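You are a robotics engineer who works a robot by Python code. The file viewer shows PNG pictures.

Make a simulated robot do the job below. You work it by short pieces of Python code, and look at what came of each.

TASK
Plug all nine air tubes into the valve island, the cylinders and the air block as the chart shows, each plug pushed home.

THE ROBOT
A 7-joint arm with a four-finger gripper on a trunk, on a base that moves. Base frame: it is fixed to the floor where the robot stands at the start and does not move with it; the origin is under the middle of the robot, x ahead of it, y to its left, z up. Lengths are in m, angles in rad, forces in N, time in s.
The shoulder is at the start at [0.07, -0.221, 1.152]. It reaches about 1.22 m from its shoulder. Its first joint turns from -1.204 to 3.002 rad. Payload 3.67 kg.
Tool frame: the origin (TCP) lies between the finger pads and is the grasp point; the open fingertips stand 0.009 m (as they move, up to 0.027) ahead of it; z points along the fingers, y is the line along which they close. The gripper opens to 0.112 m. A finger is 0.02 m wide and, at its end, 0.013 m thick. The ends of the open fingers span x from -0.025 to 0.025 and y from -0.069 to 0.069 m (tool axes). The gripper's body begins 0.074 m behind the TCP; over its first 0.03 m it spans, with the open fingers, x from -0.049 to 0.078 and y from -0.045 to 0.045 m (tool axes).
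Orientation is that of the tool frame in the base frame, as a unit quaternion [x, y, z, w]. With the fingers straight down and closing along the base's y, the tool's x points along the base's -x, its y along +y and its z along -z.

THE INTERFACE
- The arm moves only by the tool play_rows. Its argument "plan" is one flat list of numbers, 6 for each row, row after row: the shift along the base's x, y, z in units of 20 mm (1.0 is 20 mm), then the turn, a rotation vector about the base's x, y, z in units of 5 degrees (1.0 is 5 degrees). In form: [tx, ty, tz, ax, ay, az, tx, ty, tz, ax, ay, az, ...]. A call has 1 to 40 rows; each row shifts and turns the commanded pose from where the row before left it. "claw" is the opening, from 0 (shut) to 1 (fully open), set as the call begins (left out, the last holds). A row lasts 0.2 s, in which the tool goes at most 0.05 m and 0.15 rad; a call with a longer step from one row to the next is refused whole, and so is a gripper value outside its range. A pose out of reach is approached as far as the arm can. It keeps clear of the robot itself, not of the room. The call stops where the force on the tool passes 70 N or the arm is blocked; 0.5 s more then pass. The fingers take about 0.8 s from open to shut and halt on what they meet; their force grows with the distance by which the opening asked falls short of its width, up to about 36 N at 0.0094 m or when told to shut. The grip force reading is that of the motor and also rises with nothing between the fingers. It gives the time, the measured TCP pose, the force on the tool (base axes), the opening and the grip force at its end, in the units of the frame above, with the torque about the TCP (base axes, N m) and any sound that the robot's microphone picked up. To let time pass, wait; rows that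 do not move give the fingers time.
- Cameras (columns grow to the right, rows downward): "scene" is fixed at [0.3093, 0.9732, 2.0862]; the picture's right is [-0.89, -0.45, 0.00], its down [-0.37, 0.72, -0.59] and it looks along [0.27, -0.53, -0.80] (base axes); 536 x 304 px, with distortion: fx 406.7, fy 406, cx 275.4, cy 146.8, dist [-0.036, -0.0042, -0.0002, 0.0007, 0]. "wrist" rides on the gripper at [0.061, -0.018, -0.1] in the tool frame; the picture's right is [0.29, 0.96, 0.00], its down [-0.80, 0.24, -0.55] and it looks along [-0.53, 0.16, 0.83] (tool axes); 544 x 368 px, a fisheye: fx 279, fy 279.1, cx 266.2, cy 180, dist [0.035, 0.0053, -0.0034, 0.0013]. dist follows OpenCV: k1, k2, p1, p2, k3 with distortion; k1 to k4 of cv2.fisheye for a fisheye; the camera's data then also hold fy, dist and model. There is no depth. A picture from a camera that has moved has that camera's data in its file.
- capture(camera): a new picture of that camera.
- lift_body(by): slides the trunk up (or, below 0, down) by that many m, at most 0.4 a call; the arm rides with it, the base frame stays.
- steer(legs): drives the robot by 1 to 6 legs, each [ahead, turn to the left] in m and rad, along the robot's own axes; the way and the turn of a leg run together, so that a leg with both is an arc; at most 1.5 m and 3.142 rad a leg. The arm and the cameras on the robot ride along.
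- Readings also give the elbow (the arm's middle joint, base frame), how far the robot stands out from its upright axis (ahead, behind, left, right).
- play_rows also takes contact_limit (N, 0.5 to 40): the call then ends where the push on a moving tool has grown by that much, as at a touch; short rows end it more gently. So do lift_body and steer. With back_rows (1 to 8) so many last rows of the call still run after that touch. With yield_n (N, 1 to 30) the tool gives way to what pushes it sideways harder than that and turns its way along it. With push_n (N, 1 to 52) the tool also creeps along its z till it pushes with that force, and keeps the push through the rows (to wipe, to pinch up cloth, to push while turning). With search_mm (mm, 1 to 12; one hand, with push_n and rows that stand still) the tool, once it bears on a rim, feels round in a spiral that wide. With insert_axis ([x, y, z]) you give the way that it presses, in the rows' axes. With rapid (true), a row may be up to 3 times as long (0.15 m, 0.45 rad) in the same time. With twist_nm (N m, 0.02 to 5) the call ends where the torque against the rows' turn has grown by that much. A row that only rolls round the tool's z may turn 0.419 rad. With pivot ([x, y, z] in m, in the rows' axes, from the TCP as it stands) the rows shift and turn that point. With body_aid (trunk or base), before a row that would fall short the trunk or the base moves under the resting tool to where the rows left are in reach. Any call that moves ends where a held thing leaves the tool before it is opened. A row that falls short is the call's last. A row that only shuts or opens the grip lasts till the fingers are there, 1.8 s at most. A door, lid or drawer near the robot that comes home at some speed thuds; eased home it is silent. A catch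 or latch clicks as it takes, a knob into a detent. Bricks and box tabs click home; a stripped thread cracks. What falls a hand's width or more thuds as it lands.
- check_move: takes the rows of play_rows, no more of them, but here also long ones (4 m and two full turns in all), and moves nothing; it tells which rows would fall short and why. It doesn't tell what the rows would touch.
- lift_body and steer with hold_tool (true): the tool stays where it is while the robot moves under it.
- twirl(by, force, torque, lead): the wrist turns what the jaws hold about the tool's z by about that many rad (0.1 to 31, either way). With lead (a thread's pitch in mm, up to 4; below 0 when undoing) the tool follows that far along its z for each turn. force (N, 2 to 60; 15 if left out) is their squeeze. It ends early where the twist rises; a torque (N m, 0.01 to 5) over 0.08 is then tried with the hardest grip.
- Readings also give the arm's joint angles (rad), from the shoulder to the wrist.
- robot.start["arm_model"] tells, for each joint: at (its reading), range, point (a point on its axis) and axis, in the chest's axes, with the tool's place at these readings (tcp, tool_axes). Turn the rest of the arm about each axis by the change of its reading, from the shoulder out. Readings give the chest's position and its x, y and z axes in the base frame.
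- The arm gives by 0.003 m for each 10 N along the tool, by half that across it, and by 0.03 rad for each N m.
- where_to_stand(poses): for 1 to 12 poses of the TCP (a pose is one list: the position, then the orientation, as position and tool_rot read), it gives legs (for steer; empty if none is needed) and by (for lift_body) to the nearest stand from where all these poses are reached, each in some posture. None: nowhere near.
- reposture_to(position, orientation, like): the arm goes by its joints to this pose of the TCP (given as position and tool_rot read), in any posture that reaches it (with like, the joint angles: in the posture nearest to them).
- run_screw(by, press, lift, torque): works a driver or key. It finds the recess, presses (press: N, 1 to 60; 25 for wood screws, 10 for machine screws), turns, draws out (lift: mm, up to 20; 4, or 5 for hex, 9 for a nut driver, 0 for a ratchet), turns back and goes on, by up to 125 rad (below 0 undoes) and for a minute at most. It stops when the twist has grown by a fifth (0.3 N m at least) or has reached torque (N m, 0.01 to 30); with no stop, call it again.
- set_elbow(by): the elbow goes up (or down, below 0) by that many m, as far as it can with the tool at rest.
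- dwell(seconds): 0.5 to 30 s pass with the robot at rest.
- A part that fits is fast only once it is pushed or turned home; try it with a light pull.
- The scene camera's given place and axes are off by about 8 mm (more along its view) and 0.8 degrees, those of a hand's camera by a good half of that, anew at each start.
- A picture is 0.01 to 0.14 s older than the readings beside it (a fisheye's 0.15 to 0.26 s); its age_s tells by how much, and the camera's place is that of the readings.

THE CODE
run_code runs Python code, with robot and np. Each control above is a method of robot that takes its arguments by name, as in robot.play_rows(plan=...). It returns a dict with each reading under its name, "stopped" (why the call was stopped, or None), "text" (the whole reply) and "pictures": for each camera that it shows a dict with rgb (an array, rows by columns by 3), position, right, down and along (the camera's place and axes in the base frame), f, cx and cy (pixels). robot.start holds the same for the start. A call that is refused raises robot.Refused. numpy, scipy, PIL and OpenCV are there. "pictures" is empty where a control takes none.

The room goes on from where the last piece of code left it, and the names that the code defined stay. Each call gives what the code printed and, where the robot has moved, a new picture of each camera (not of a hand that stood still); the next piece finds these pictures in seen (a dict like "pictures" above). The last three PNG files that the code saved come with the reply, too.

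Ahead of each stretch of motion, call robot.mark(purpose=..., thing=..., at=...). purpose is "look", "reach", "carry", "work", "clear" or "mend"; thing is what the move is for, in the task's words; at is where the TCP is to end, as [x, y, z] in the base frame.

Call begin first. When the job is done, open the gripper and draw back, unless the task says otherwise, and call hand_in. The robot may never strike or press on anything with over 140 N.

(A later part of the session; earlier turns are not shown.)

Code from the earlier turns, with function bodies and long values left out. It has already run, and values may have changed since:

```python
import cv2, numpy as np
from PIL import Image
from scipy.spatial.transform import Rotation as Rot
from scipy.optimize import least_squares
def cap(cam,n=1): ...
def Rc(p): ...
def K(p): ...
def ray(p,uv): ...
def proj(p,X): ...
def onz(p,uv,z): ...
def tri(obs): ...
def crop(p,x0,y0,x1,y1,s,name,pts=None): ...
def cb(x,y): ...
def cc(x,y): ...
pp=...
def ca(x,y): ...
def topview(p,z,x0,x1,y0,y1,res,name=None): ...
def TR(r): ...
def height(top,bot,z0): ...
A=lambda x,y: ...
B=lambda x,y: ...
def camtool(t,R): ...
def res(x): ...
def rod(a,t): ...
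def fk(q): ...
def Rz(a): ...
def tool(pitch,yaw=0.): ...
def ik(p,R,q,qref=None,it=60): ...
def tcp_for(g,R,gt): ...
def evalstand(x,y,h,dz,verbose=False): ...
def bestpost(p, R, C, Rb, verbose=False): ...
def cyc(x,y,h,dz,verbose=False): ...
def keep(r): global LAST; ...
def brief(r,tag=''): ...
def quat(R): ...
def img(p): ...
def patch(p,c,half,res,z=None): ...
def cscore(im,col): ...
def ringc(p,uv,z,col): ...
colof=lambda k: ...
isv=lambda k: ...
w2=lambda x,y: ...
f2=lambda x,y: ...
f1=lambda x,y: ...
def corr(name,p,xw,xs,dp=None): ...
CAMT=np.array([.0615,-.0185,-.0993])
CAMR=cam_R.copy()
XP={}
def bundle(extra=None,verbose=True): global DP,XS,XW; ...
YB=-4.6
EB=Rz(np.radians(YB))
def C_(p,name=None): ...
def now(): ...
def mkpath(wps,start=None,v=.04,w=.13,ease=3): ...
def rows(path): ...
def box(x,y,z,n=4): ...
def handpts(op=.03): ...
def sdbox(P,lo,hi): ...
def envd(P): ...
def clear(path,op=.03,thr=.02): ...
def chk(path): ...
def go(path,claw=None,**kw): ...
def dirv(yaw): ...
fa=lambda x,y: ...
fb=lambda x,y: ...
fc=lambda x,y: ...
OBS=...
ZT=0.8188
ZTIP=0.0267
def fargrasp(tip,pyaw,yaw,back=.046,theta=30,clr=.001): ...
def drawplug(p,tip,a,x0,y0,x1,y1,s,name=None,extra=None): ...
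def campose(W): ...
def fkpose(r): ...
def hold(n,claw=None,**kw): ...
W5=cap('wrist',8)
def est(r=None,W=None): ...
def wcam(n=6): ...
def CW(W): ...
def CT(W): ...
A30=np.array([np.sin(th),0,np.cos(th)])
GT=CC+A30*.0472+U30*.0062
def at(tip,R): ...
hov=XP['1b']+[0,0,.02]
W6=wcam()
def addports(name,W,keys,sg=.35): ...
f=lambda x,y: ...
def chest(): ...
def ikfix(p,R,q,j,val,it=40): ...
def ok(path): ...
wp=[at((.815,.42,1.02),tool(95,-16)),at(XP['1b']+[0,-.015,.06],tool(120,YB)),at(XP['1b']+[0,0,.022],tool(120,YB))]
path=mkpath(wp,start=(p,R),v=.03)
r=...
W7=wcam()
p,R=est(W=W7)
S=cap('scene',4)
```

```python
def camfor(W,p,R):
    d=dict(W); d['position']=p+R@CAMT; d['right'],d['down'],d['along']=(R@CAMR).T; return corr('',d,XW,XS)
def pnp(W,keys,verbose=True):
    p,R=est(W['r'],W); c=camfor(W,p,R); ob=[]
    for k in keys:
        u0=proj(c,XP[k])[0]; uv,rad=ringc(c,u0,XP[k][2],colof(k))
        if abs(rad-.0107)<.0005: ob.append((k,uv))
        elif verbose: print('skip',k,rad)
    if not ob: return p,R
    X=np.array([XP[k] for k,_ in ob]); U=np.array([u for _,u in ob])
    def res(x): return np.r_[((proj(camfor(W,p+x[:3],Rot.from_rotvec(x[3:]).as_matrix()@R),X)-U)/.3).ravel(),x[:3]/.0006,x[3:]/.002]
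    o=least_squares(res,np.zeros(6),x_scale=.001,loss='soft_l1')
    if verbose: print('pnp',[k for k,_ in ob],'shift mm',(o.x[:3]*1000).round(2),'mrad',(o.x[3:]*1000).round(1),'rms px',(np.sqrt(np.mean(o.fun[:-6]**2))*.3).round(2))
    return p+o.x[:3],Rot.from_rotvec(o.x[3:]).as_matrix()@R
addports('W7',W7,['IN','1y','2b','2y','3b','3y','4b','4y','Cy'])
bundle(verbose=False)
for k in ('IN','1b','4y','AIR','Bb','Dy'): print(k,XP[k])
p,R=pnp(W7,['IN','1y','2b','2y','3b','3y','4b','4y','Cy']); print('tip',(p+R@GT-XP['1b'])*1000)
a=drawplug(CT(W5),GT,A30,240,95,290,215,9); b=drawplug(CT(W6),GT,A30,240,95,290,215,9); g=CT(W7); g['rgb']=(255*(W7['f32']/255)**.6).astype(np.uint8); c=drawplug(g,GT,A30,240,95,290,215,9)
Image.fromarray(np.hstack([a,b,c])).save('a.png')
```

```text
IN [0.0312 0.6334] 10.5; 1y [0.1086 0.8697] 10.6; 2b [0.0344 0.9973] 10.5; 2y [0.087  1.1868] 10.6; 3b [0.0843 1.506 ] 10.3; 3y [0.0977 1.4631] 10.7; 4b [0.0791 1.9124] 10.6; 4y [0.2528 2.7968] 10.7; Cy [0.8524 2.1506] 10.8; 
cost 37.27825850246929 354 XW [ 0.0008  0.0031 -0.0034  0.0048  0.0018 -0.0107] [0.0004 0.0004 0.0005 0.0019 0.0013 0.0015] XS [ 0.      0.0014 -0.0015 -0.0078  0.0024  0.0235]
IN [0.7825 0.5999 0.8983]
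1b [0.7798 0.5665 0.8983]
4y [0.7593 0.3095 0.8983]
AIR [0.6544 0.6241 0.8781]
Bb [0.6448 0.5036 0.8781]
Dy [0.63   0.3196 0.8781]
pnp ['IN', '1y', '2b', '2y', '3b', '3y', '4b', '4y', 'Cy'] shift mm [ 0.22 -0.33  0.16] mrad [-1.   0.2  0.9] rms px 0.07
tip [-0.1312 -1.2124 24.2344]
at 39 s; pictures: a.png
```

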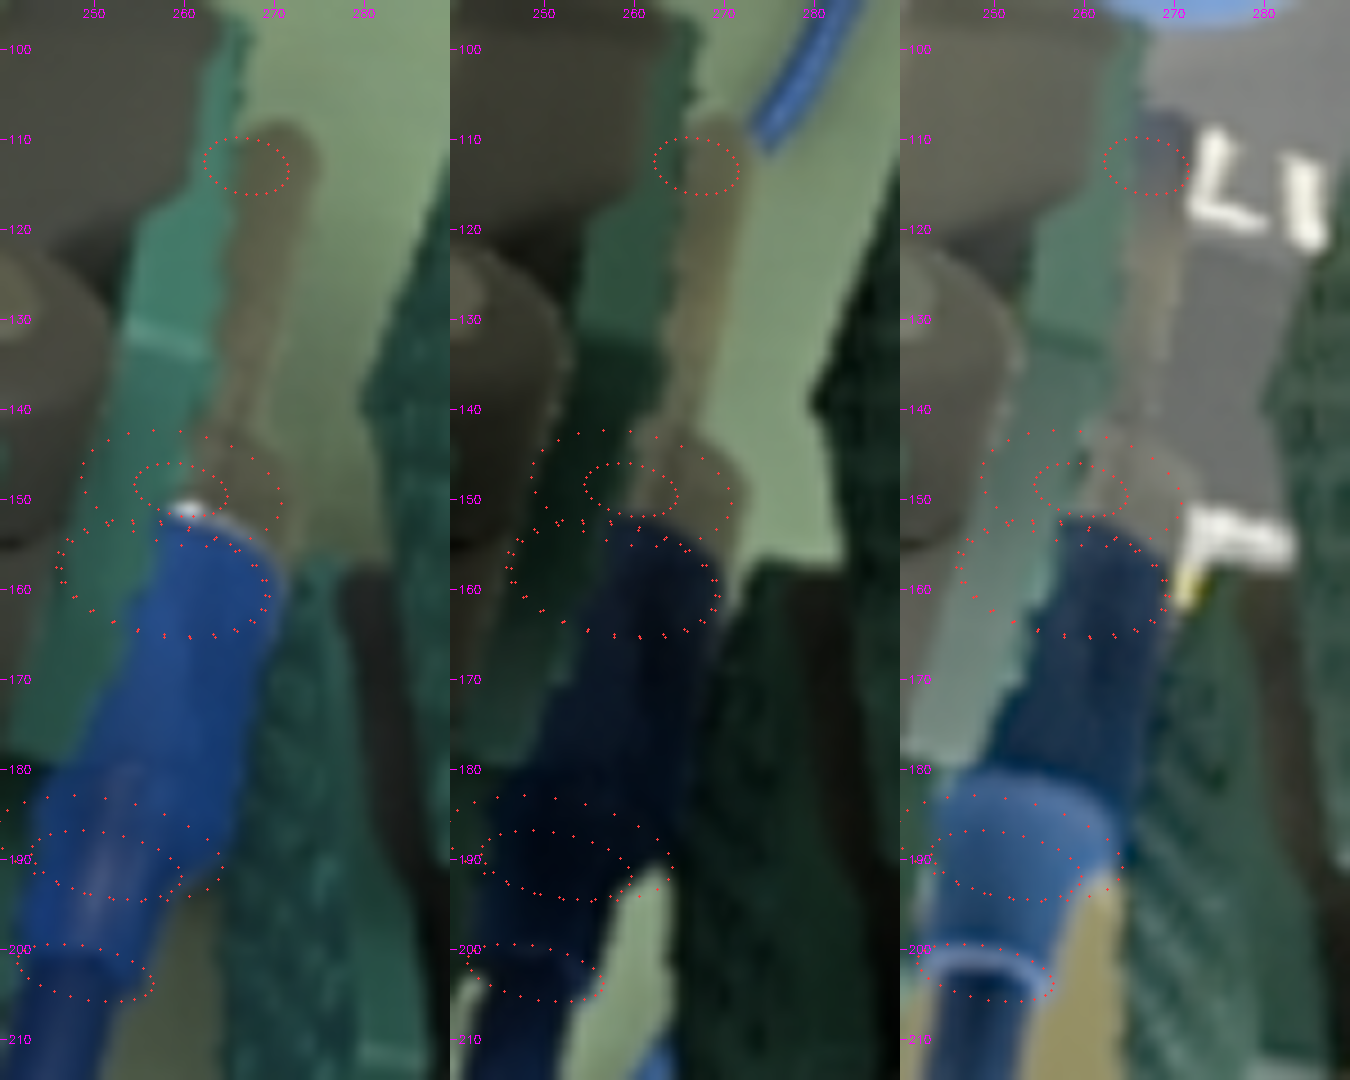

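```python
GT=GT+[0,.0007,0]
def shift(ds,claw=None,**kw):
    pl=[float(v) for d in ds for v in list(np.array(d,float)/.02)+[0,0,0]]
    r=keep(robot.play_rows(plan=pl,**({'claw':claw} if claw is not None else {}),**kw)); brief(r); return r
e=XP['1b']-(p+R@GT); print(e)
robot.mark(purpose='work',thing='first blue plug into the blue port of valve 1',at=[float(v) for v in p+e+[0,0,-.028]])
r=shift([[e[0]/2,e[1]/2,-.007]]*2+[[0,0,-.005]]*8,contact_limit=7)
p,R=est(W=None); print('tip',(p+R@GT-XP['1b'])*1000)
```

```text
[ 0.0002  0.0019 -0.0242]
 t 41.3 p [0.8074, 0.5652, 0.9402] F [0.1, 0.0, -2.3] T [0.05, 0.04, -0.02] op 0.0133 gf 35.9 q [ 1.42 -0.01  1.34  1.    1.99  1.61  0.92] stop stopped in row 9: the force on the tool changed by as much as was asked; the commanded pose now lies on the row's line, as far along as the tool got
    ["joints allow a turn about the tool's z of: [2.443, -3.84]", "stopped in row 9: the force on the tool changed by as much as was asked; the commanded pose now lies on the row's line, as far along as the tool got"]
tip [ -2.1588   0.6292 -16.0541]
at 41 s; pictures: scene, wrist
```

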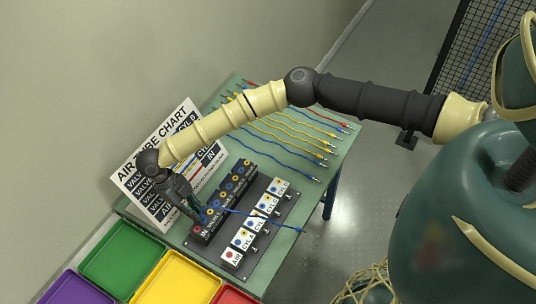

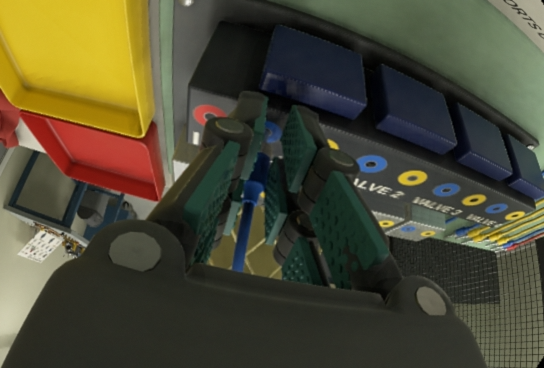

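```python
W8=wcam(); p,R=pnp(W8,['2b','2y','3b','3y','4b']); print('tip',(p+R@GT-XP['1b'])*1000)
r=shift([[0,0,-.003]]*6,contact_limit=32)
print(r['text'])
W9=wcam(); p,R=pnp(W9,['2b','2y','3b','3y','4b']); print('tip',(p+R@GT-XP['1b'])*1000)
g=CT(W9); g['rgb']=(255*(W9['f32']/255)**.6).astype(np.uint8); drawplug(g,GT,A30,210,70,340,230,7,'a.png');
S=cap('scene',4); crop(S,160,170,240,250,10,'b.png');
```

```text
pnp ['2b', '2y', '3b', '3y', '4b'] shift mm [ 0.59 -0.38  0.19] mrad [-0.  -0.1  1.4] rms px 0.18
tip [ -1.1724   0.276  -15.5437]
 t 44.4 p [0.8096, 0.5665, 0.9287] F [-1.6, -0.3, 13.0] T [0.02, 0.39, 0.05] op 0.0133 gf 36.0 q [ 1.4  -0.02  1.33  0.96  1.99  1.61  0.9 ] stop None
    ["joints allow a turn about the tool's z of: [2.443, -3.84]", 'heard: snap']
time_s: 44.4
position: [0.8096, 0.5665, 0.9287]
tool_rot: [0.963, -0.037, -0.266, -0.009]
force: [-1.6, -0.3, 13.0]
wrist_torque: [0.02, 0.39, 0.05]
opening: 0.0133
grasp_force: 36.0
joint angles: [1.398, -0.021, 1.33, 0.962, 1.991, 1.613, 0.897]
elbow: [0.5992, 0.2265, 1.2563]
joints allow a turn about the tool's z of: [2.443, -3.84]
trunk travel left (down, up): [-0.802, 0.038]
robot x, y, heading: [0.0513, 0.4804, -0.13]
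stands out: [0.926, 0.28, 0.3, 0.3]
chest position: [0.0466, 0.4759, 1.3536]
chest axes: [[0.9915, -0.13, 0.0006], [0.13, 0.9915, 0.0005], [-0.0007, -0.0005, 1.0]]
heard: snap
skip 2b 0.010094503
pnp ['2y', '3b', '3y', '4b'] shift mm [ 0.05 -1.15  2.01] mrad [-1.3  0.2  0. ] rms px 0.06
tip [ -0.8504  -0.192  -25.0669]
at 44 s; pictures: scene, wrist, a.png, b.png
```

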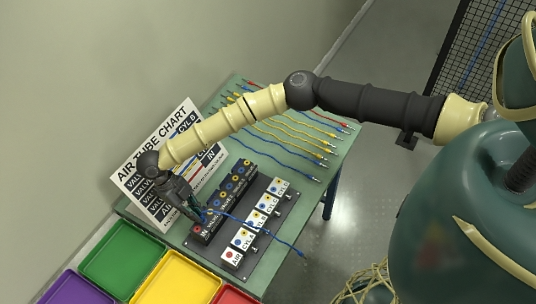

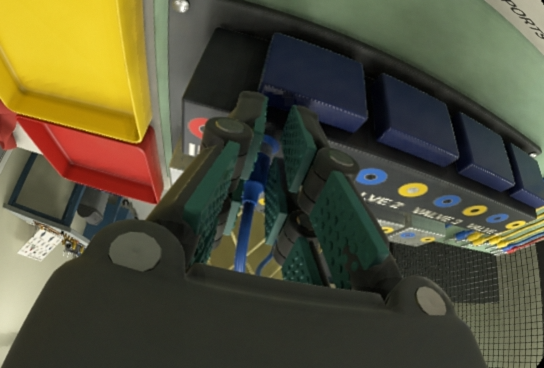

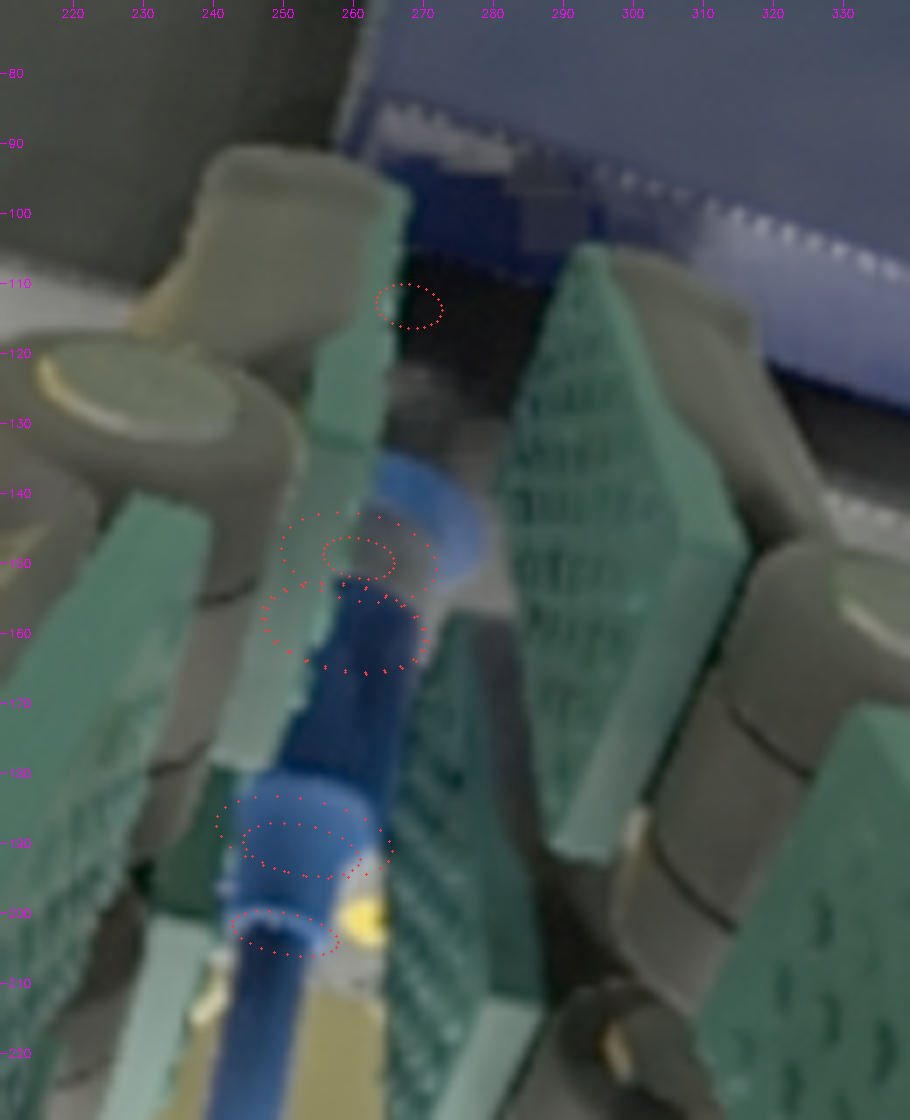

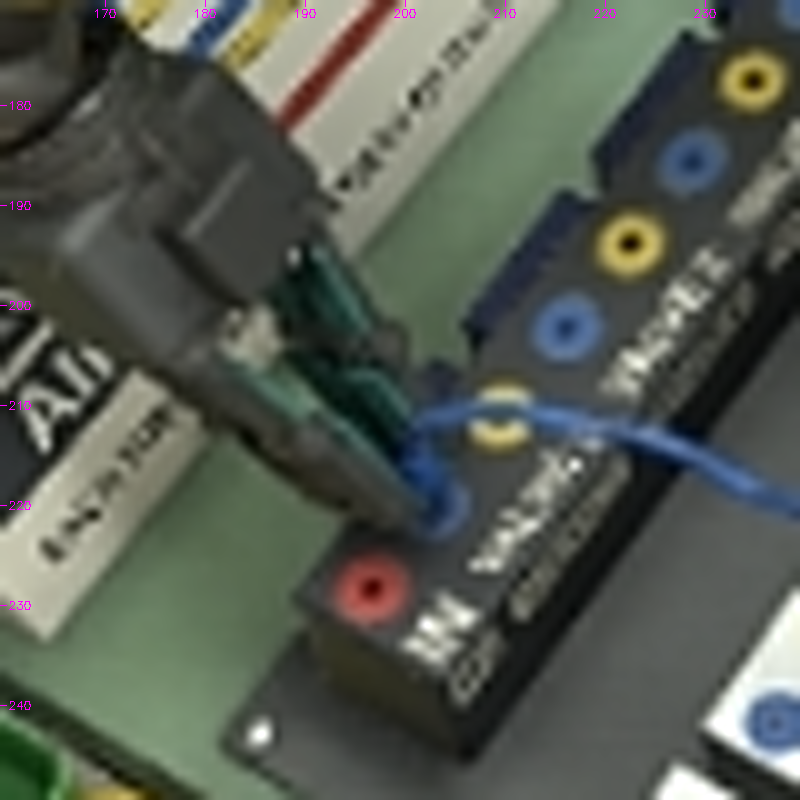

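```python
r=shift([[0,0,.005],[0,0,.0045],[0,0,0],[0,0,0]])
W10=wcam(); p,R=pnp(W10,['2b','2y','3b','3y','4b']); print('tip',(p+R@GT-XP['1b'])*1000)
```

```text
t 45.3 p [0.8072, 0.5659, 0.929] F [-2.3, 0.9, -10.1] T [-0.01, -0.17, 0.01] op 0.0133 gf 35.8 q [ 1.41 -0.01  1.33  0.99  1.98  1.6   0.92] stop None
    ['mean force: [-1.33, 0.53, -8.54]', "joints allow a turn about the tool's z of: [2.443, -3.84]"]
pnp ['2b', '2y', '3b', '3y', '4b'] shift mm [ 0.1  -0.81 -0.14] mrad [ 0.8 -0.1 -0.2] rms px 0.1
tip [ -0.2308   0.1001 -26.3425]
at 45 s; pictures: scene, wrist
```

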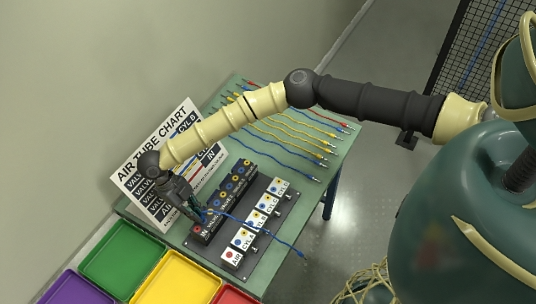

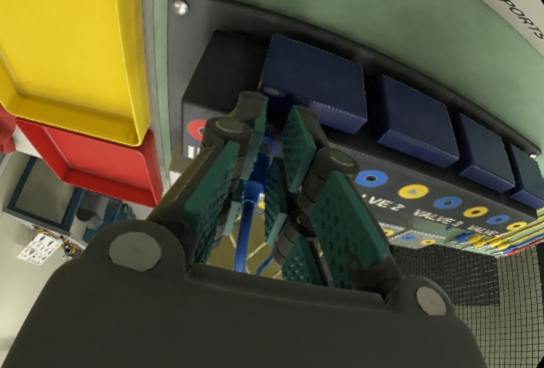

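```python
robot.mark(purpose='clear',thing='first blue plug in valve 1',at=[float(v) for v in p-R[:,2]*.06])
r=shift([[0,0,-.003],[0,0,0]],claw=.23)
p,R=est()
robot.mark(purpose='reach',thing='free plug of the first blue air tube',at=[.50,.48,.86])
wp=[(p-R[:,2]*.06+[.004,0,0],R),((.78,.52,1.08),tool(108,0)),((.60,.47,1.07),tool(92,8))]
path=mkpath(wp,start=(p,R),v=.035); clear(path,op=.026)
if ok(path): r=go(path)
W11=wcam(); S1=cap('scene',6)
crop(W11,0,0,544,368,2.5,'a.png'); crop(S1,170,170,340,300,7,'b.png');
```

```text
t 46.3 p [0.8092, 0.5665, 0.9298] F [-0.3, 0.3, 0.6] T [0.0, 0.02, 0.05] op 0.0253 gf 0.0 q [ 1.4  -0.01  1.33  0.98  1.98  1.6   0.91] stop None
    ["joints allow a turn about the tool's z of: [2.443, -3.84]"]
rows 13 {('tips', 'valve'): (0.0055, 0), ('tips', 'sol'): (0.0076, 0)}
 t 49.4 p [0.5998, 0.4697, 1.0699] F [0.9, 0.1, 0.0] T [0.04, 0.02, 0.03] op 0.0253 gf 0.0 q [1.7  0.42 1.3  2.08 1.61 1.33 1.37] stop None
    ["joints allow a turn about the tool's z of: [1.571, -4.363]"]
    err mm [-0.2 -0.3 -0.1] mrad [2. 5. 1.]
at 49 s; pictures: scene, wrist, a.png, b.png
```

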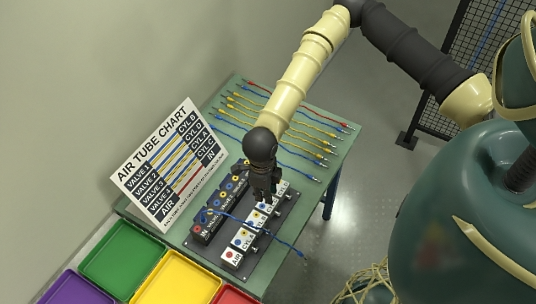

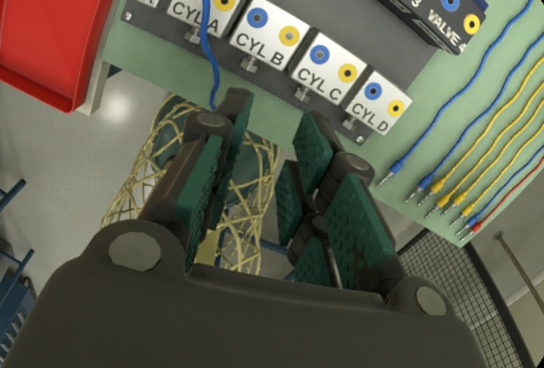

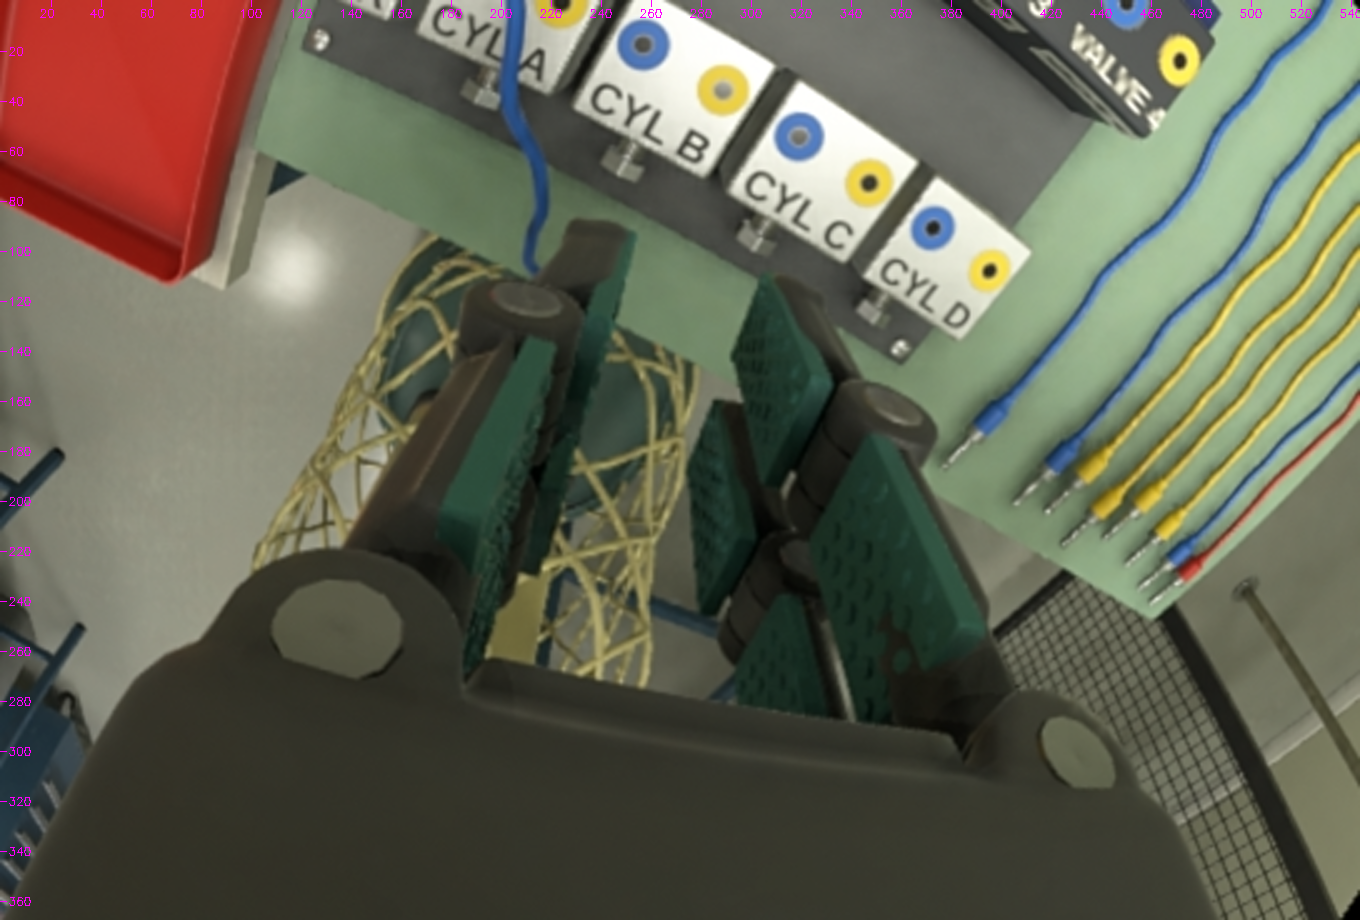

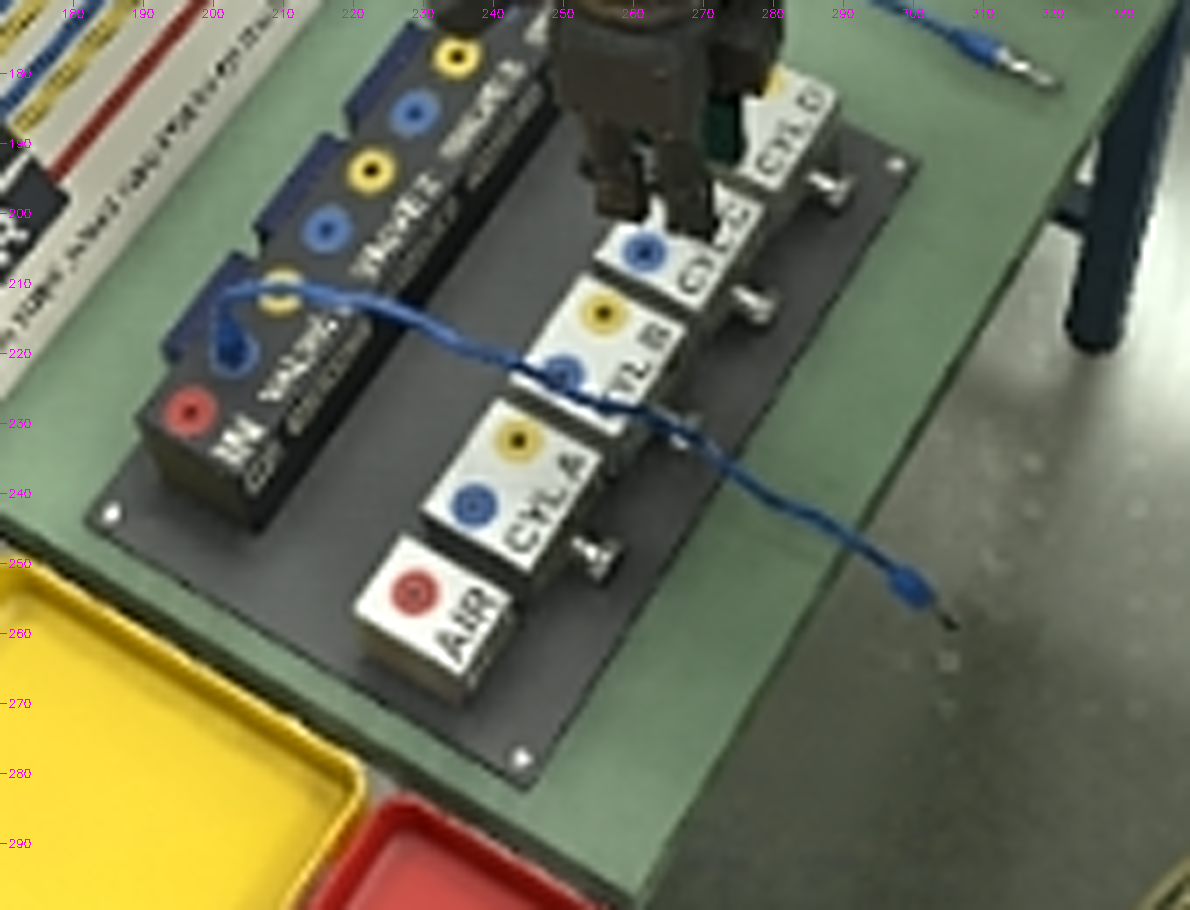

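```python
addports('W11',W11,['Bb','By','Cb','Cy','Db','Dy','4y'])
w2=lambda x,y:np.array([x/2.5-.5,y/2.5-.5])
OBS+=[('W11','screw',w2(900,348),.5),('W11','n8',w2(946,465),.7),('W11','n1',w2(1153,602),.7),('W11','corner',w2(1153,619),.8)]
bundle(verbose=False)
for k in ('IN','1b','4y','AIR','Bb','Dy','corner'): print(k,XP[k])
cs=C_(S1); cw=camfor(W11,*pnp(W11,['Bb','By','Cb','Cy','Db','Dy','4y']))
fs=lambda x,y:np.array([170+x/7-.5,170+y/7-.5])
sp=np.array([fs(*v) for v in [(400,310),(450,342),(500,360),(550,385),(600,403),(650,415),(700,440),(740,477),(780,503),(820,517),(860,545),(893,572)]])
def curvematch(ca_,ua,cb_,poly):
    t=np.linspace(0,len(poly)-1,400); pl=np.c_[np.interp(t,range(len(poly)),poly[:,0]),np.interp(t,range(len(poly)),poly[:,1])]
    zs=np.arange(.70,1.1,.0005); X=np.array([onz(ca_,ua,z)[0] for z in zs]); u=proj(cb_,X)
    d=np.linalg.norm(u[:,None]-pl[None],axis=2).min(1); i=d.argmin(); return X[i],d[i]
wp_=np.array([w2(*v) for v in [(515,2),(512,50),(510,95),(522,130),(538,170),(542,200),(533,235),(529,260),(535,273)]])
for u in sp: print(*curvematch(cs,u,cw,wp_))
for z in (.76,.78,.80,.82): print(z,onz(cs,[fs(893,572),fs(925,598),fs(956,628)],z).round(3).tolist())
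print('edge',onz(cs,[fs(640,895),fs(850,535),fs(1135,60)],.8195))
```

```text
Bb [-0.4992 -0.4067] 10.2; By [-0.6017 -0.2689] 10.2; Cb [-0.4695 -0.1619] 10.2; Cy [-0.5126 -0.0922] 10.2; Db [-0.4532 -0.0467] 10.2; Dy [-0.4742  0.1142] 10.3; 4y [-0.7481 -0.2038] 10.9; 
cost 42.889113942658774 382 XW [ 0.0008  0.0031 -0.0034  0.0044  0.0016 -0.011 ] [0.0003 0.0003 0.0005 0.0016 0.0012 0.0014] XS [ 0.0003  0.002  -0.0006 -0.0075  0.0022  0.0229]
IN [0.7822 0.5999 0.8984]
1b [0.7796 0.5664 0.8984]
4y [0.759  0.3094 0.8984]
AIR [0.6541 0.6239 0.8783]
Bb [0.6445 0.5034 0.8783]
Dy [0.6299 0.3198 0.8783]
corner [ 0.4566 -0.0857  0.8184]
skip Bb 0.010149944
skip By 0.010197569
skip Cb 0.010167097
skip Cy 0.010193611
pnp ['Db', 'Dy', '4y'] shift mm [0.23 0.04 0.12] mrad [-0.2 -0.5  0.8] rms px 0.06
[0.6903 0.5495 0.989 ] 70.07219766905165
[0.6684 0.5478 0.9745] 34.17323755407903
[0.6488 0.5411 0.962 ] 3.5059520159425546
[0.6277 0.5368 0.948 ] 0.12822950628686403
[0.6078 0.5295 0.934 ] 0.027384542255886844
[0.5895 0.5187 0.9175] 0.16221345168173043
[0.5678 0.5133 0.901 ] 0.07100367946062315
[0.5484 0.5131 0.879 ] 0.052729928341047484
[0.5298 0.5101 0.862 ] 0.03678979381487359
[0.5136 0.5013 0.8435] 6.2601299788831755
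[0.4957 0.4948 0.8145] 12.211164687082787
[0.4799 0.4901 0.7875] 15.7997469318854
0.76 [[0.484, 0.48, 0.76], [0.464, 0.485, 0.76], [0.445, 0.493, 0.76]]
0.78 [[0.481, 0.487, 0.78], [0.462, 0.493, 0.78], [0.443, 0.5, 0.78]]
0.8 [[0.478, 0.495, 0.8], [0.46, 0.5, 0.8], [0.441, 0.507, 0.8]]
0.82 [[0.476, 0.502, 0.82], [0.457, 0.507, 0.82], [0.439, 0.514, 0.82]]
edge [[0.5146 0.6842 0.8195]
 [0.5012 0.4942 0.8195]
 [0.4758 0.1937 0.8195]]
at 49 s; pictures: none, as the robot has not moved
```

```python
def pnp(W,keys,verbose=True):
    p,R=est(W['r'],W); c=camfor(W,p,R); ob=[]
    for k in keys:
        u0=proj(c,XP[k])[0]
        if not(8<u0[0]<536 and 8<u0[1]<360): continue
        uv,rad=ringc(c,u0,XP[k][2],colof(k))
        if .0100<rad<.0112 and np.linalg.norm(uv-u0)<5: ob.append((k,uv))
    if not ob:
        print('pnp: no ports'); return p,R
    X=np.array([XP[k] for k,_ in ob]); U=np.array([u for _,u in ob])
    def res(x): return np.r_[((proj(camfor(W,p+x[:3],Rot.from_rotvec(x[3:]).as_matrix()@R),X)-U)/.3).ravel(),x[:3]/.0006,x[3:]/.002]
    o=least_squares(res,np.zeros(6),x_scale=.001,loss='cauchy')
    if verbose: print('pnp',[k for k,_ in ob],'shift mm',(o.x[:3]*1000).round(2),'mrad',(o.x[3:]*1000).round(1),'px',(np.abs(o.fun[:-6]).reshape(-1,2).max(1)*.3).round(1))
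    return p+o.x[:3],Rot.from_rotvec(o.x[3:]).as_matrix()@R
def envd(P):
    B=P@EB; v0=XP['IN']@EB; v1=XP['4y']@EB; c0=XP['AIR']@EB; c1=XP['Dy']@EB; ch=XP['chartR']@EB; co=XP['corner']@EB
    d={'table':sdbox(B,(co[0],co[1],ZT-.035),(1.07,1.6,ZT)),'wall':1.075-B[:,0],
      'valve':sdbox(B,(v0[0]-.04,v1[1]-.011,ZT),(v0[0]+.021,v0[1]+.02,v0[2])),'sol':sdbox(B,(v0[0],v1[1]-.011,ZT),(v0[0]+.038,v0[1]-.02,v0[2]-.011)),
      'cyl':sdbox(B,(c0[0]-.04,c1[1]-.016,ZT),(c0[0]+.021,c0[1]+.022,c0[2]))}
    a=np.radians(32); Q=B-ch; Q=np.c_[Q[:,0]*np.sin(a)+Q[:,2]*np.cos(a),Q[:,1],-Q[:,0]*np.cos(a)+Q[:,2]*np.sin(a)]
    d['chart']=sdbox(Q,(0,0,-.004),(.285,.385,0))
    return d
ZT=.8192
p,R=est(W=W11)
Rb_=tool(72,183); X_=np.array([.467,.492,.79])
pv=tcp_for(X_,Rb_,(-.016,0,ZTIP))-Rb_[:,2]*.10
wp=[((.55,.48,1.04),tool(90,95)),(pv,Rb_)]
path=mkpath(wp,start=(p,R),v=.03,w=.145); clear(path,op=.04)
if ok(path): r=go(path,claw=.36)
W12=wcam(); S2=cap('scene',6)
crop(W12,100,0,444,300,4,'a.png'); crop(S2,230,190,340,290,10,'b.png');
```

```text
rows 24 {}
 t 54.6 p [0.4896, 0.493, 0.9152] F [-0.2, -0.2, 0.6] T [0.01, 0.04, -0.02] op 0.0404 gf 0.1 q [ 1.48  0.33  1.17  2.06  1.62  1.24 -1.65] stop None
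    ["joints allow a turn about the tool's z of: [5.411, -1.222]"]
    err mm [-1.3 -0.3 -0.2] mrad [0. 3. 0.]
at 55 s; pictures: scene, wrist, a.png, b.png
```

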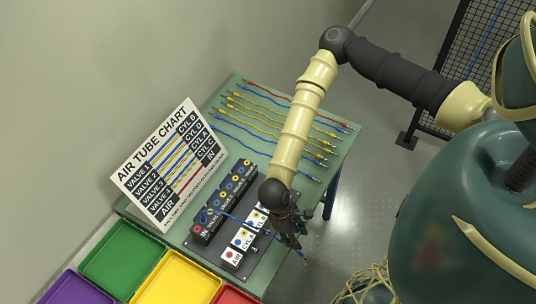

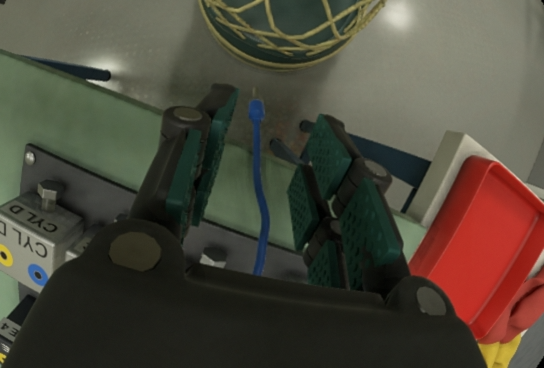

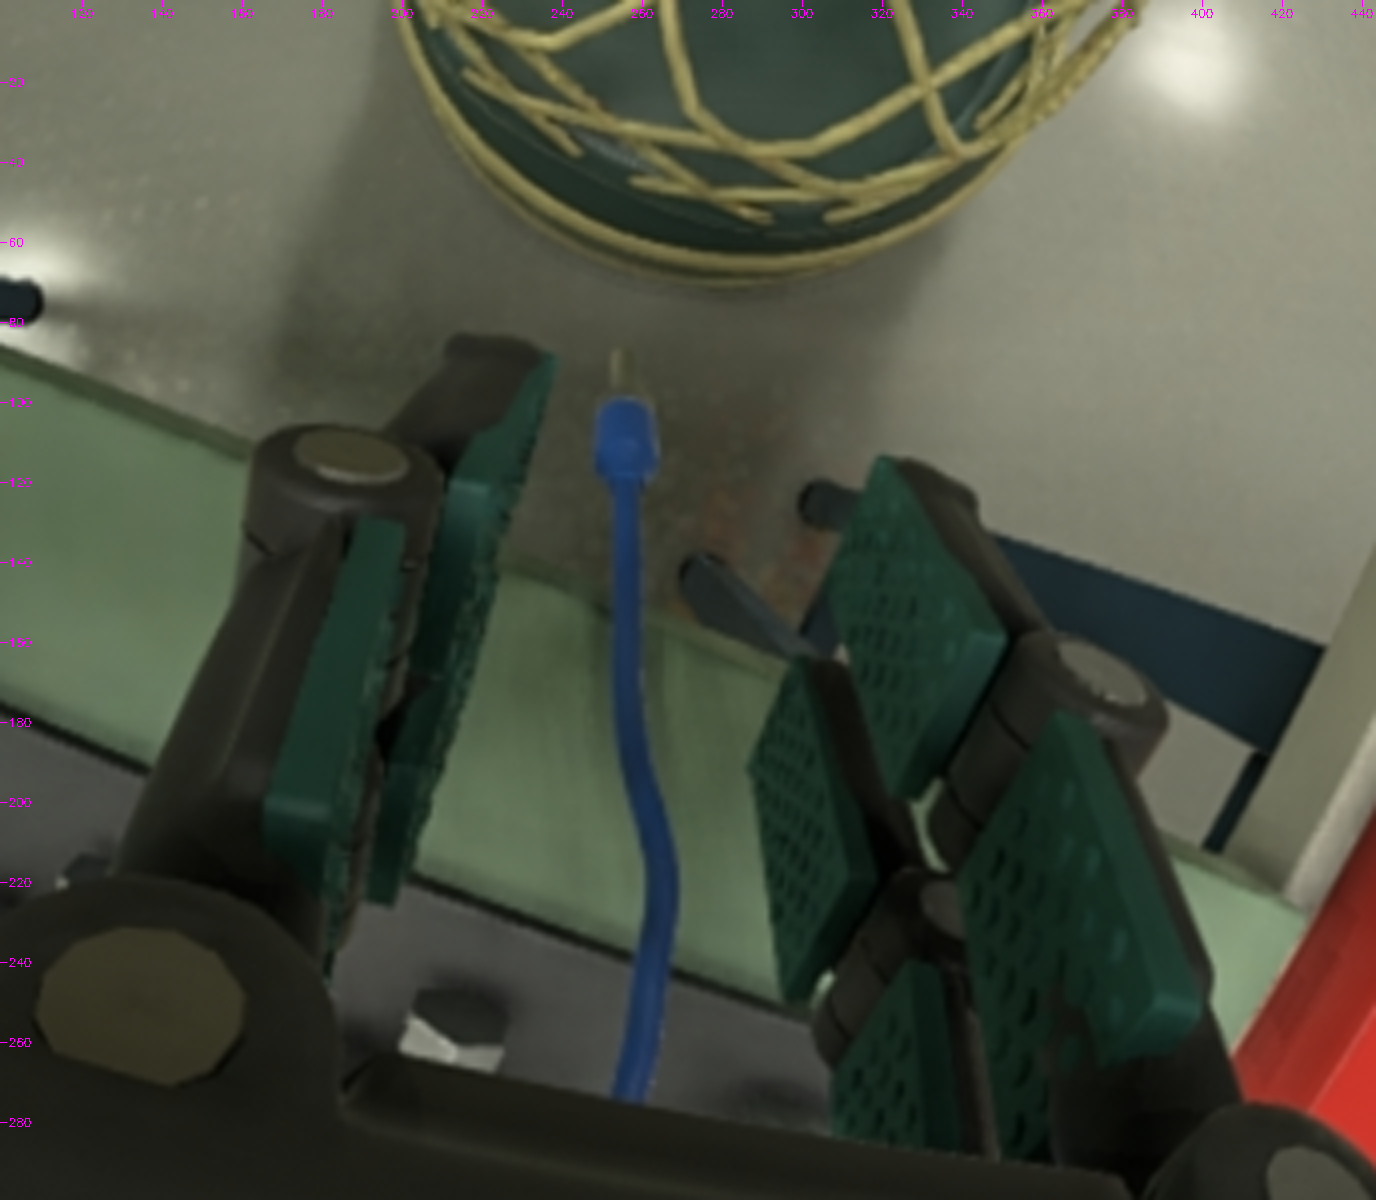

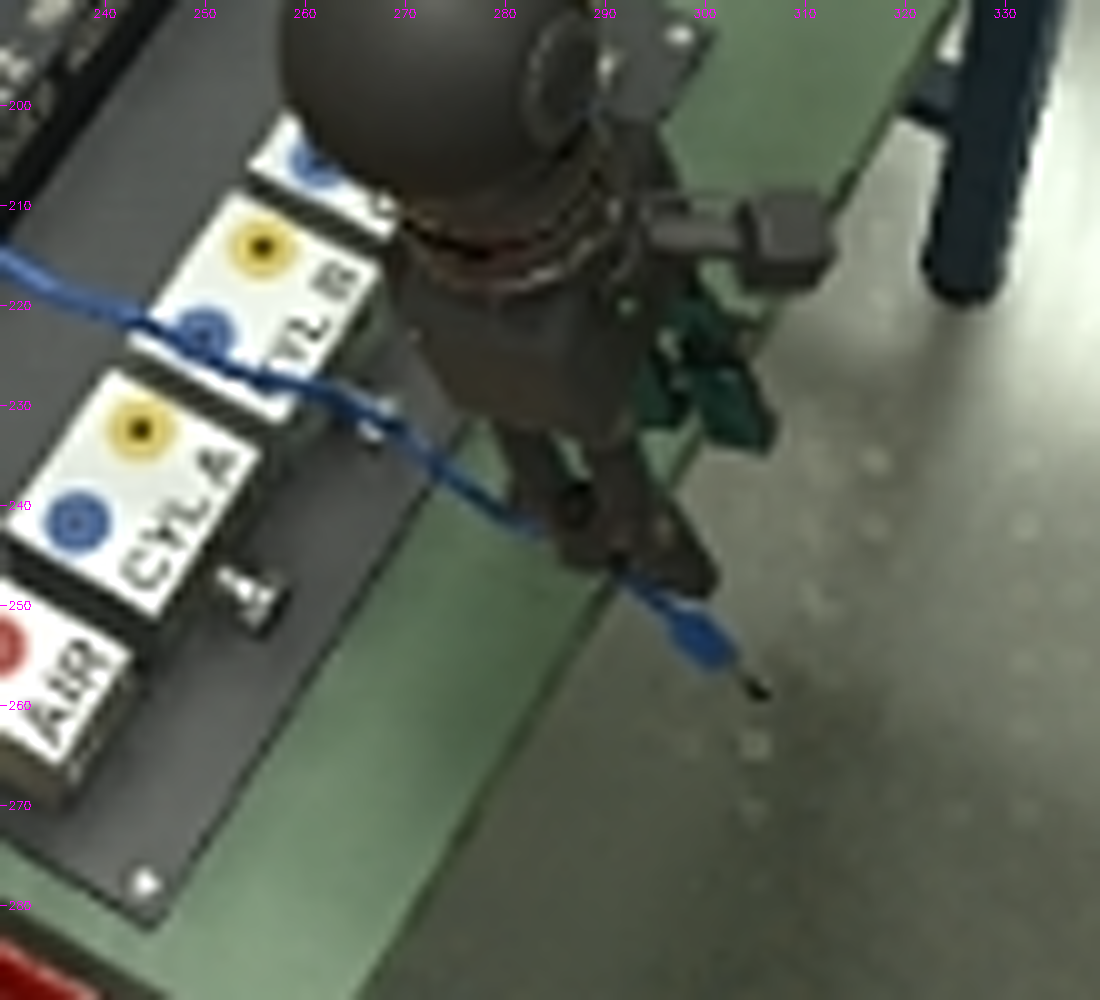

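```python
SLV=[(.035,.0545,.0068),(.0545,.062,.0043),(.062,.075,.0028)]
MET=[(-.0005,.028,.003),(.028,.035,.0065)]
def silh(cam,D,tip,a,parts,blur):
    o=cam['position']; out=np.full(len(D),1e9); c=tip-a*.04; t0=D@(c-o); rng=np.linalg.norm(c-o)
    for a0,a1,rad in parts:
        m=tip-a*(a0+a1)/2; h=(a1-a0)/2; tm=D@(m-o)
        w=o-m; wa=w@a; da=D@a; 
        ts=tm[:,None]+np.linspace(-1,1,33)[None]*(h+rad)*1.1
        ax=wa+da[:,None]*ts; r2=(w@w)+2*ts*(D@w)[:,None]+ts**2-ax**2; rr=np.sqrt(np.maximum(r2,0))
        q1=rr-rad; q2=np.abs(ax)-h
        sd=np.hypot(np.maximum(q1,0),np.maximum(q2,0))+np.minimum(np.maximum(q1,q2),0)
        out=np.minimum(out,sd.min(1))
    return 1/(1+np.exp(np.clip(out/(rng/cam['f'])/blur,-30,30)))
def aof(x): return np.array([np.cos(x[0])*np.cos(x[1]),np.cos(x[0])*np.sin(x[1]),-np.sin(x[0])])
def chroma(im,col): return cscore(im,col)/(im.mean(-1)+25)
def roi(cam,tip,a,d0,d1,rad,mask=None):
    u=proj(cam,[tip-a*d for d in np.linspace(d0,d1,12)]); rp=rad/np.linalg.norm(tip-a*.04-cam['position'])*cam['f']+2
    H,Wd=cam['rgb'].shape[:2]
    x0,y0=np.maximum(u.min(0)-rp,0).astype(int); x1,y1=np.minimum(u.max(0)+rp+1,[Wd,H]).astype(int)
    Y,X=np.mgrid[y0:y1,x0:x1]; px=np.c_[X.ravel(),Y.ravel()]
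    k=np.linalg.norm(px[:,None]-u[None],axis=2).min(1)<rp
    if mask is not None: k&=mask[px[:,1],px[:,0]]
    return px[k]
def fitplug(views,tip,a,col,tips=(),prior=None,iters=2):
    "views: list of (cam, mask or None); tips: list of (cam, uv, sigma)"
    Rr=Rot.align_vectors([a],[[1,0,0]])[0].as_matrix()
    cen=tip-a*.045
    def un(x):
        aa=Rr@aof(x[3:5]); return cen+x[:3]+aa*.045,aa
    x=np.zeros(5)
    for it in range(iters):
        tp,aa=un(x); data=[]
        for cam,mask in views:
            px=roi(cam,tp,aa,.036,.060,.0095 if it else .012,mask); im=img(cam)
            s=(cscore(im,col) if col=='y' else chroma(im,col))[px[:,1],px[:,0]]
            lo,hi=np.percentile(s,12),np.percentile(s,88); s=np.clip((s-lo)/(hi-lo),0,1)
            data.append((cam,ray(cam,px),s))
        def res(x):
            tp,aa=un(x); out=[]
            for cam,D,s in data:
                al=silh(cam,D,tp,aa,SLV,.55 if cam['model']=='fisheye' else .5)
                out.append((al-s)/(.45 if cam['model']=='fisheye' else .25))
            for cam,uv,sg in tips: out.append((proj(cam,tp)[0]-uv)/sg)
            if prior: out.append(prior(tp,aa))
            return np.concatenate(out)
        o=least_squares(res,x,x_scale=[.001]*3+[.02]*2,diff_step=None,jac=lambda x:np.stack([(res(x+np.eye(5)[i]*h)-res(x-np.eye(5)[i]*h))/(2*h) for i,h in enumerate([2e-4]*3+[4e-3]*2)],1),max_nfev=25); x=o.x
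    tp,aa=un(x); sd=np.sqrt(np.diag(np.linalg.inv(o.jac.T@o.jac)))
    print('tip',tp,'a',aa,'tilt',round(np.degrees(np.arcsin(-aa[2])),1),'az',round(np.degrees(np.arctan2(aa[1],aa[0]))%360,1),'sd mm',(sd[:3]*1000).round(1),'deg',np.degrees(sd[3:]).round(1))
    return tp,aa
def showfit(cams,tip,a,name,size=520):
    outs=[]
    for cam in cams:
        u=proj(cam,[tip,tip-a*.07]); c=u.mean(0); h=int(max(np.abs(u[0]-u[1]).max()/2+8,(.02/np.linalg.norm(tip-cam['position'])*cam['f'])+4))
        H,Wd=cam['rgb'].shape[:2]; x0=int(np.clip(c[0]-h,0,Wd-2*h)); y0=int(np.clip(c[1]-h,0,H-2*h))
        g=dict(cam); sub=img(cam)[y0:y0+2*h,x0:x0+2*h]; g['rgb']=np.clip(255*(img(cam)/max(np.percentile(sub,99.5),60))**.75,0,255).astype(np.uint8)
        o=drawplug(g,tip,a,x0,y0,x0+2*h,y0+2*h,size/(2*h)); outs.append(cv2.resize(o,(size,size)))
    Image.fromarray(np.hstack(outs)).save(name)
cw=camfor(W12,*pnp(W12,['Db','Dy'])); cs=C_(S2)
t_,e=tri([(cw,np.array([254.3,87.8])),(cs,np.array([305.6,258.8]))]); m_,e2=tri([(cw,np.array([255.6,108.5])),(cs,np.array([299.4,253.6]))]); print(t_,e,m_,e2,np.linalg.norm(t_-m_))
a_=(t_-m_)/np.linalg.norm(t_-m_)
tp,aa=fitplug([(cw,None),(cs,None)],m_+a_*.045,a_,'b',tips=[(cw,np.array([254.3,87.8]),.4),(cs,np.array([305.6,258.8]),.5)])
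showfit([cw,cs],tp,aa,'a.png',700)
```

```text
pnp ['Db'] shift mm [ 0.04 -0.26  0.24] mrad [-0.4 -0.4 -0.3] px [1.4]
[0.4485 0.4838 0.7385] [array([0.0597, 0.5798]), array([0.1763, 0.032 ])] [0.4693 0.4902 0.7774] [array([-0.0821,  1.7282]), array([0.4648, 0.1077])] 0.044646622831941915
tip [0.448  0.484  0.7403] a [-0.4859 -0.1403 -0.8627] tilt 59.6 az 196.1 sd mm [0.2 0.1 0.9] deg [0.4 0.4]
at 55 s; pictures: a.png
```

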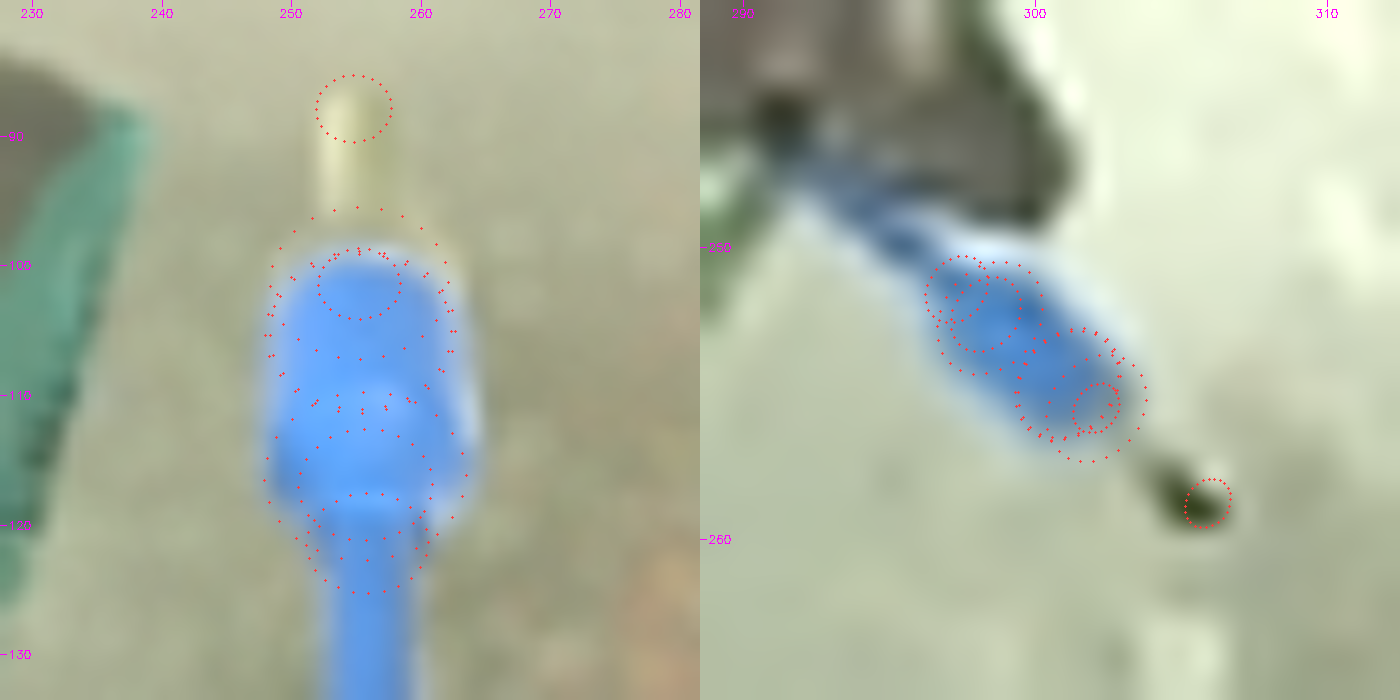

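```python
def graspB(tip,a,yaw,theta=20,xc=-.014,back=.042):
    h=dirv(yaw); tilt=np.degrees(np.arctan2(-a[2],a@h)); R=tool(tilt+theta,yaw)
    g=tip-a*back; m=tip-a*.048; g=g+R[:,1]*((m-g)@R[:,1])
    return tcp_for(g,R,(xc,0,ZTIP)),R
p,R=est(W=W12)
pg,Rg=graspB(tp,aa,189); print(pg,Rg[:,2])
path=mkpath([(pg-Rg[:,2]*.045+Rg[:,0]*.004,Rg),(pg-Rg[:,2]*.015,Rg)],start=(p,R),v=.025); clear(path,op=.034); clear(mkpath([(pg,Rg)],start=(pg-Rg[:,2]*.015,Rg)),op=.03)
robot.mark(purpose='reach',thing='free plug of the first blue air tube',at=[float(v) for v in pg])
path=mkpath([(pg-Rg[:,2]*.045+Rg[:,0]*.004,Rg),(pg,Rg)],start=(p,R),v=.02)
if ok(path): r=go(path,claw=.27,contact_limit=5)
W13=wcam(); S3=cap('scene',6); cw2=CW(W13)
tp2,aa2=fitplug([(cw,None),(cs,None),(cw2,None)],tp,aa,'b',tips=[(cw,np.array([254.3,87.8]),.4),(cs,np.array([305.6,258.8]),.5)])
showfit([cw,cw2,C_(S3)],tp2,aa2,'a.png',500)
p,R=est(W=W13); print('tool frame tip',R.T@(tp2-p),R.T@aa2)
```

```text
[0.4594 0.4889 0.8052] [-0.1747 -0.0277 -0.9842]
rows 7 {('tips', 'table'): (0.0097, 6), ('links', 'table'): (0.0107, 7)}
rows 2 {('tips', 'table'): (0.0102, 0), ('links', 'table'): (0.0041, 1)}
 t 59.7 p [0.4589, 0.4871, 0.8063] F [-0.5, -0.6, -0.9] T [0.02, -0.03, 0.02] op 0.0302 gf 0.0 q [ 1.37  0.29  1.02  2.05  1.27  1.14 -1.58] stop None
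    ["joints allow a turn about the tool's z of: [5.061, -1.396]"]
    err mm [-0.5 -1.8  1.1] mrad [-2. -1. -0.]
tip [0.4479 0.4841 0.7365] a [-0.4901 -0.1317 -0.8616] tilt 59.5 az 195.0 sd mm [0.1 0.1 0.4] deg [0.3 0.3]
tool frame tip [ 0.     -0.0012  0.0707] [ 0.3474 -0.0508  0.9363]
at 60 s; pictures: scene, wrist, a.png
```

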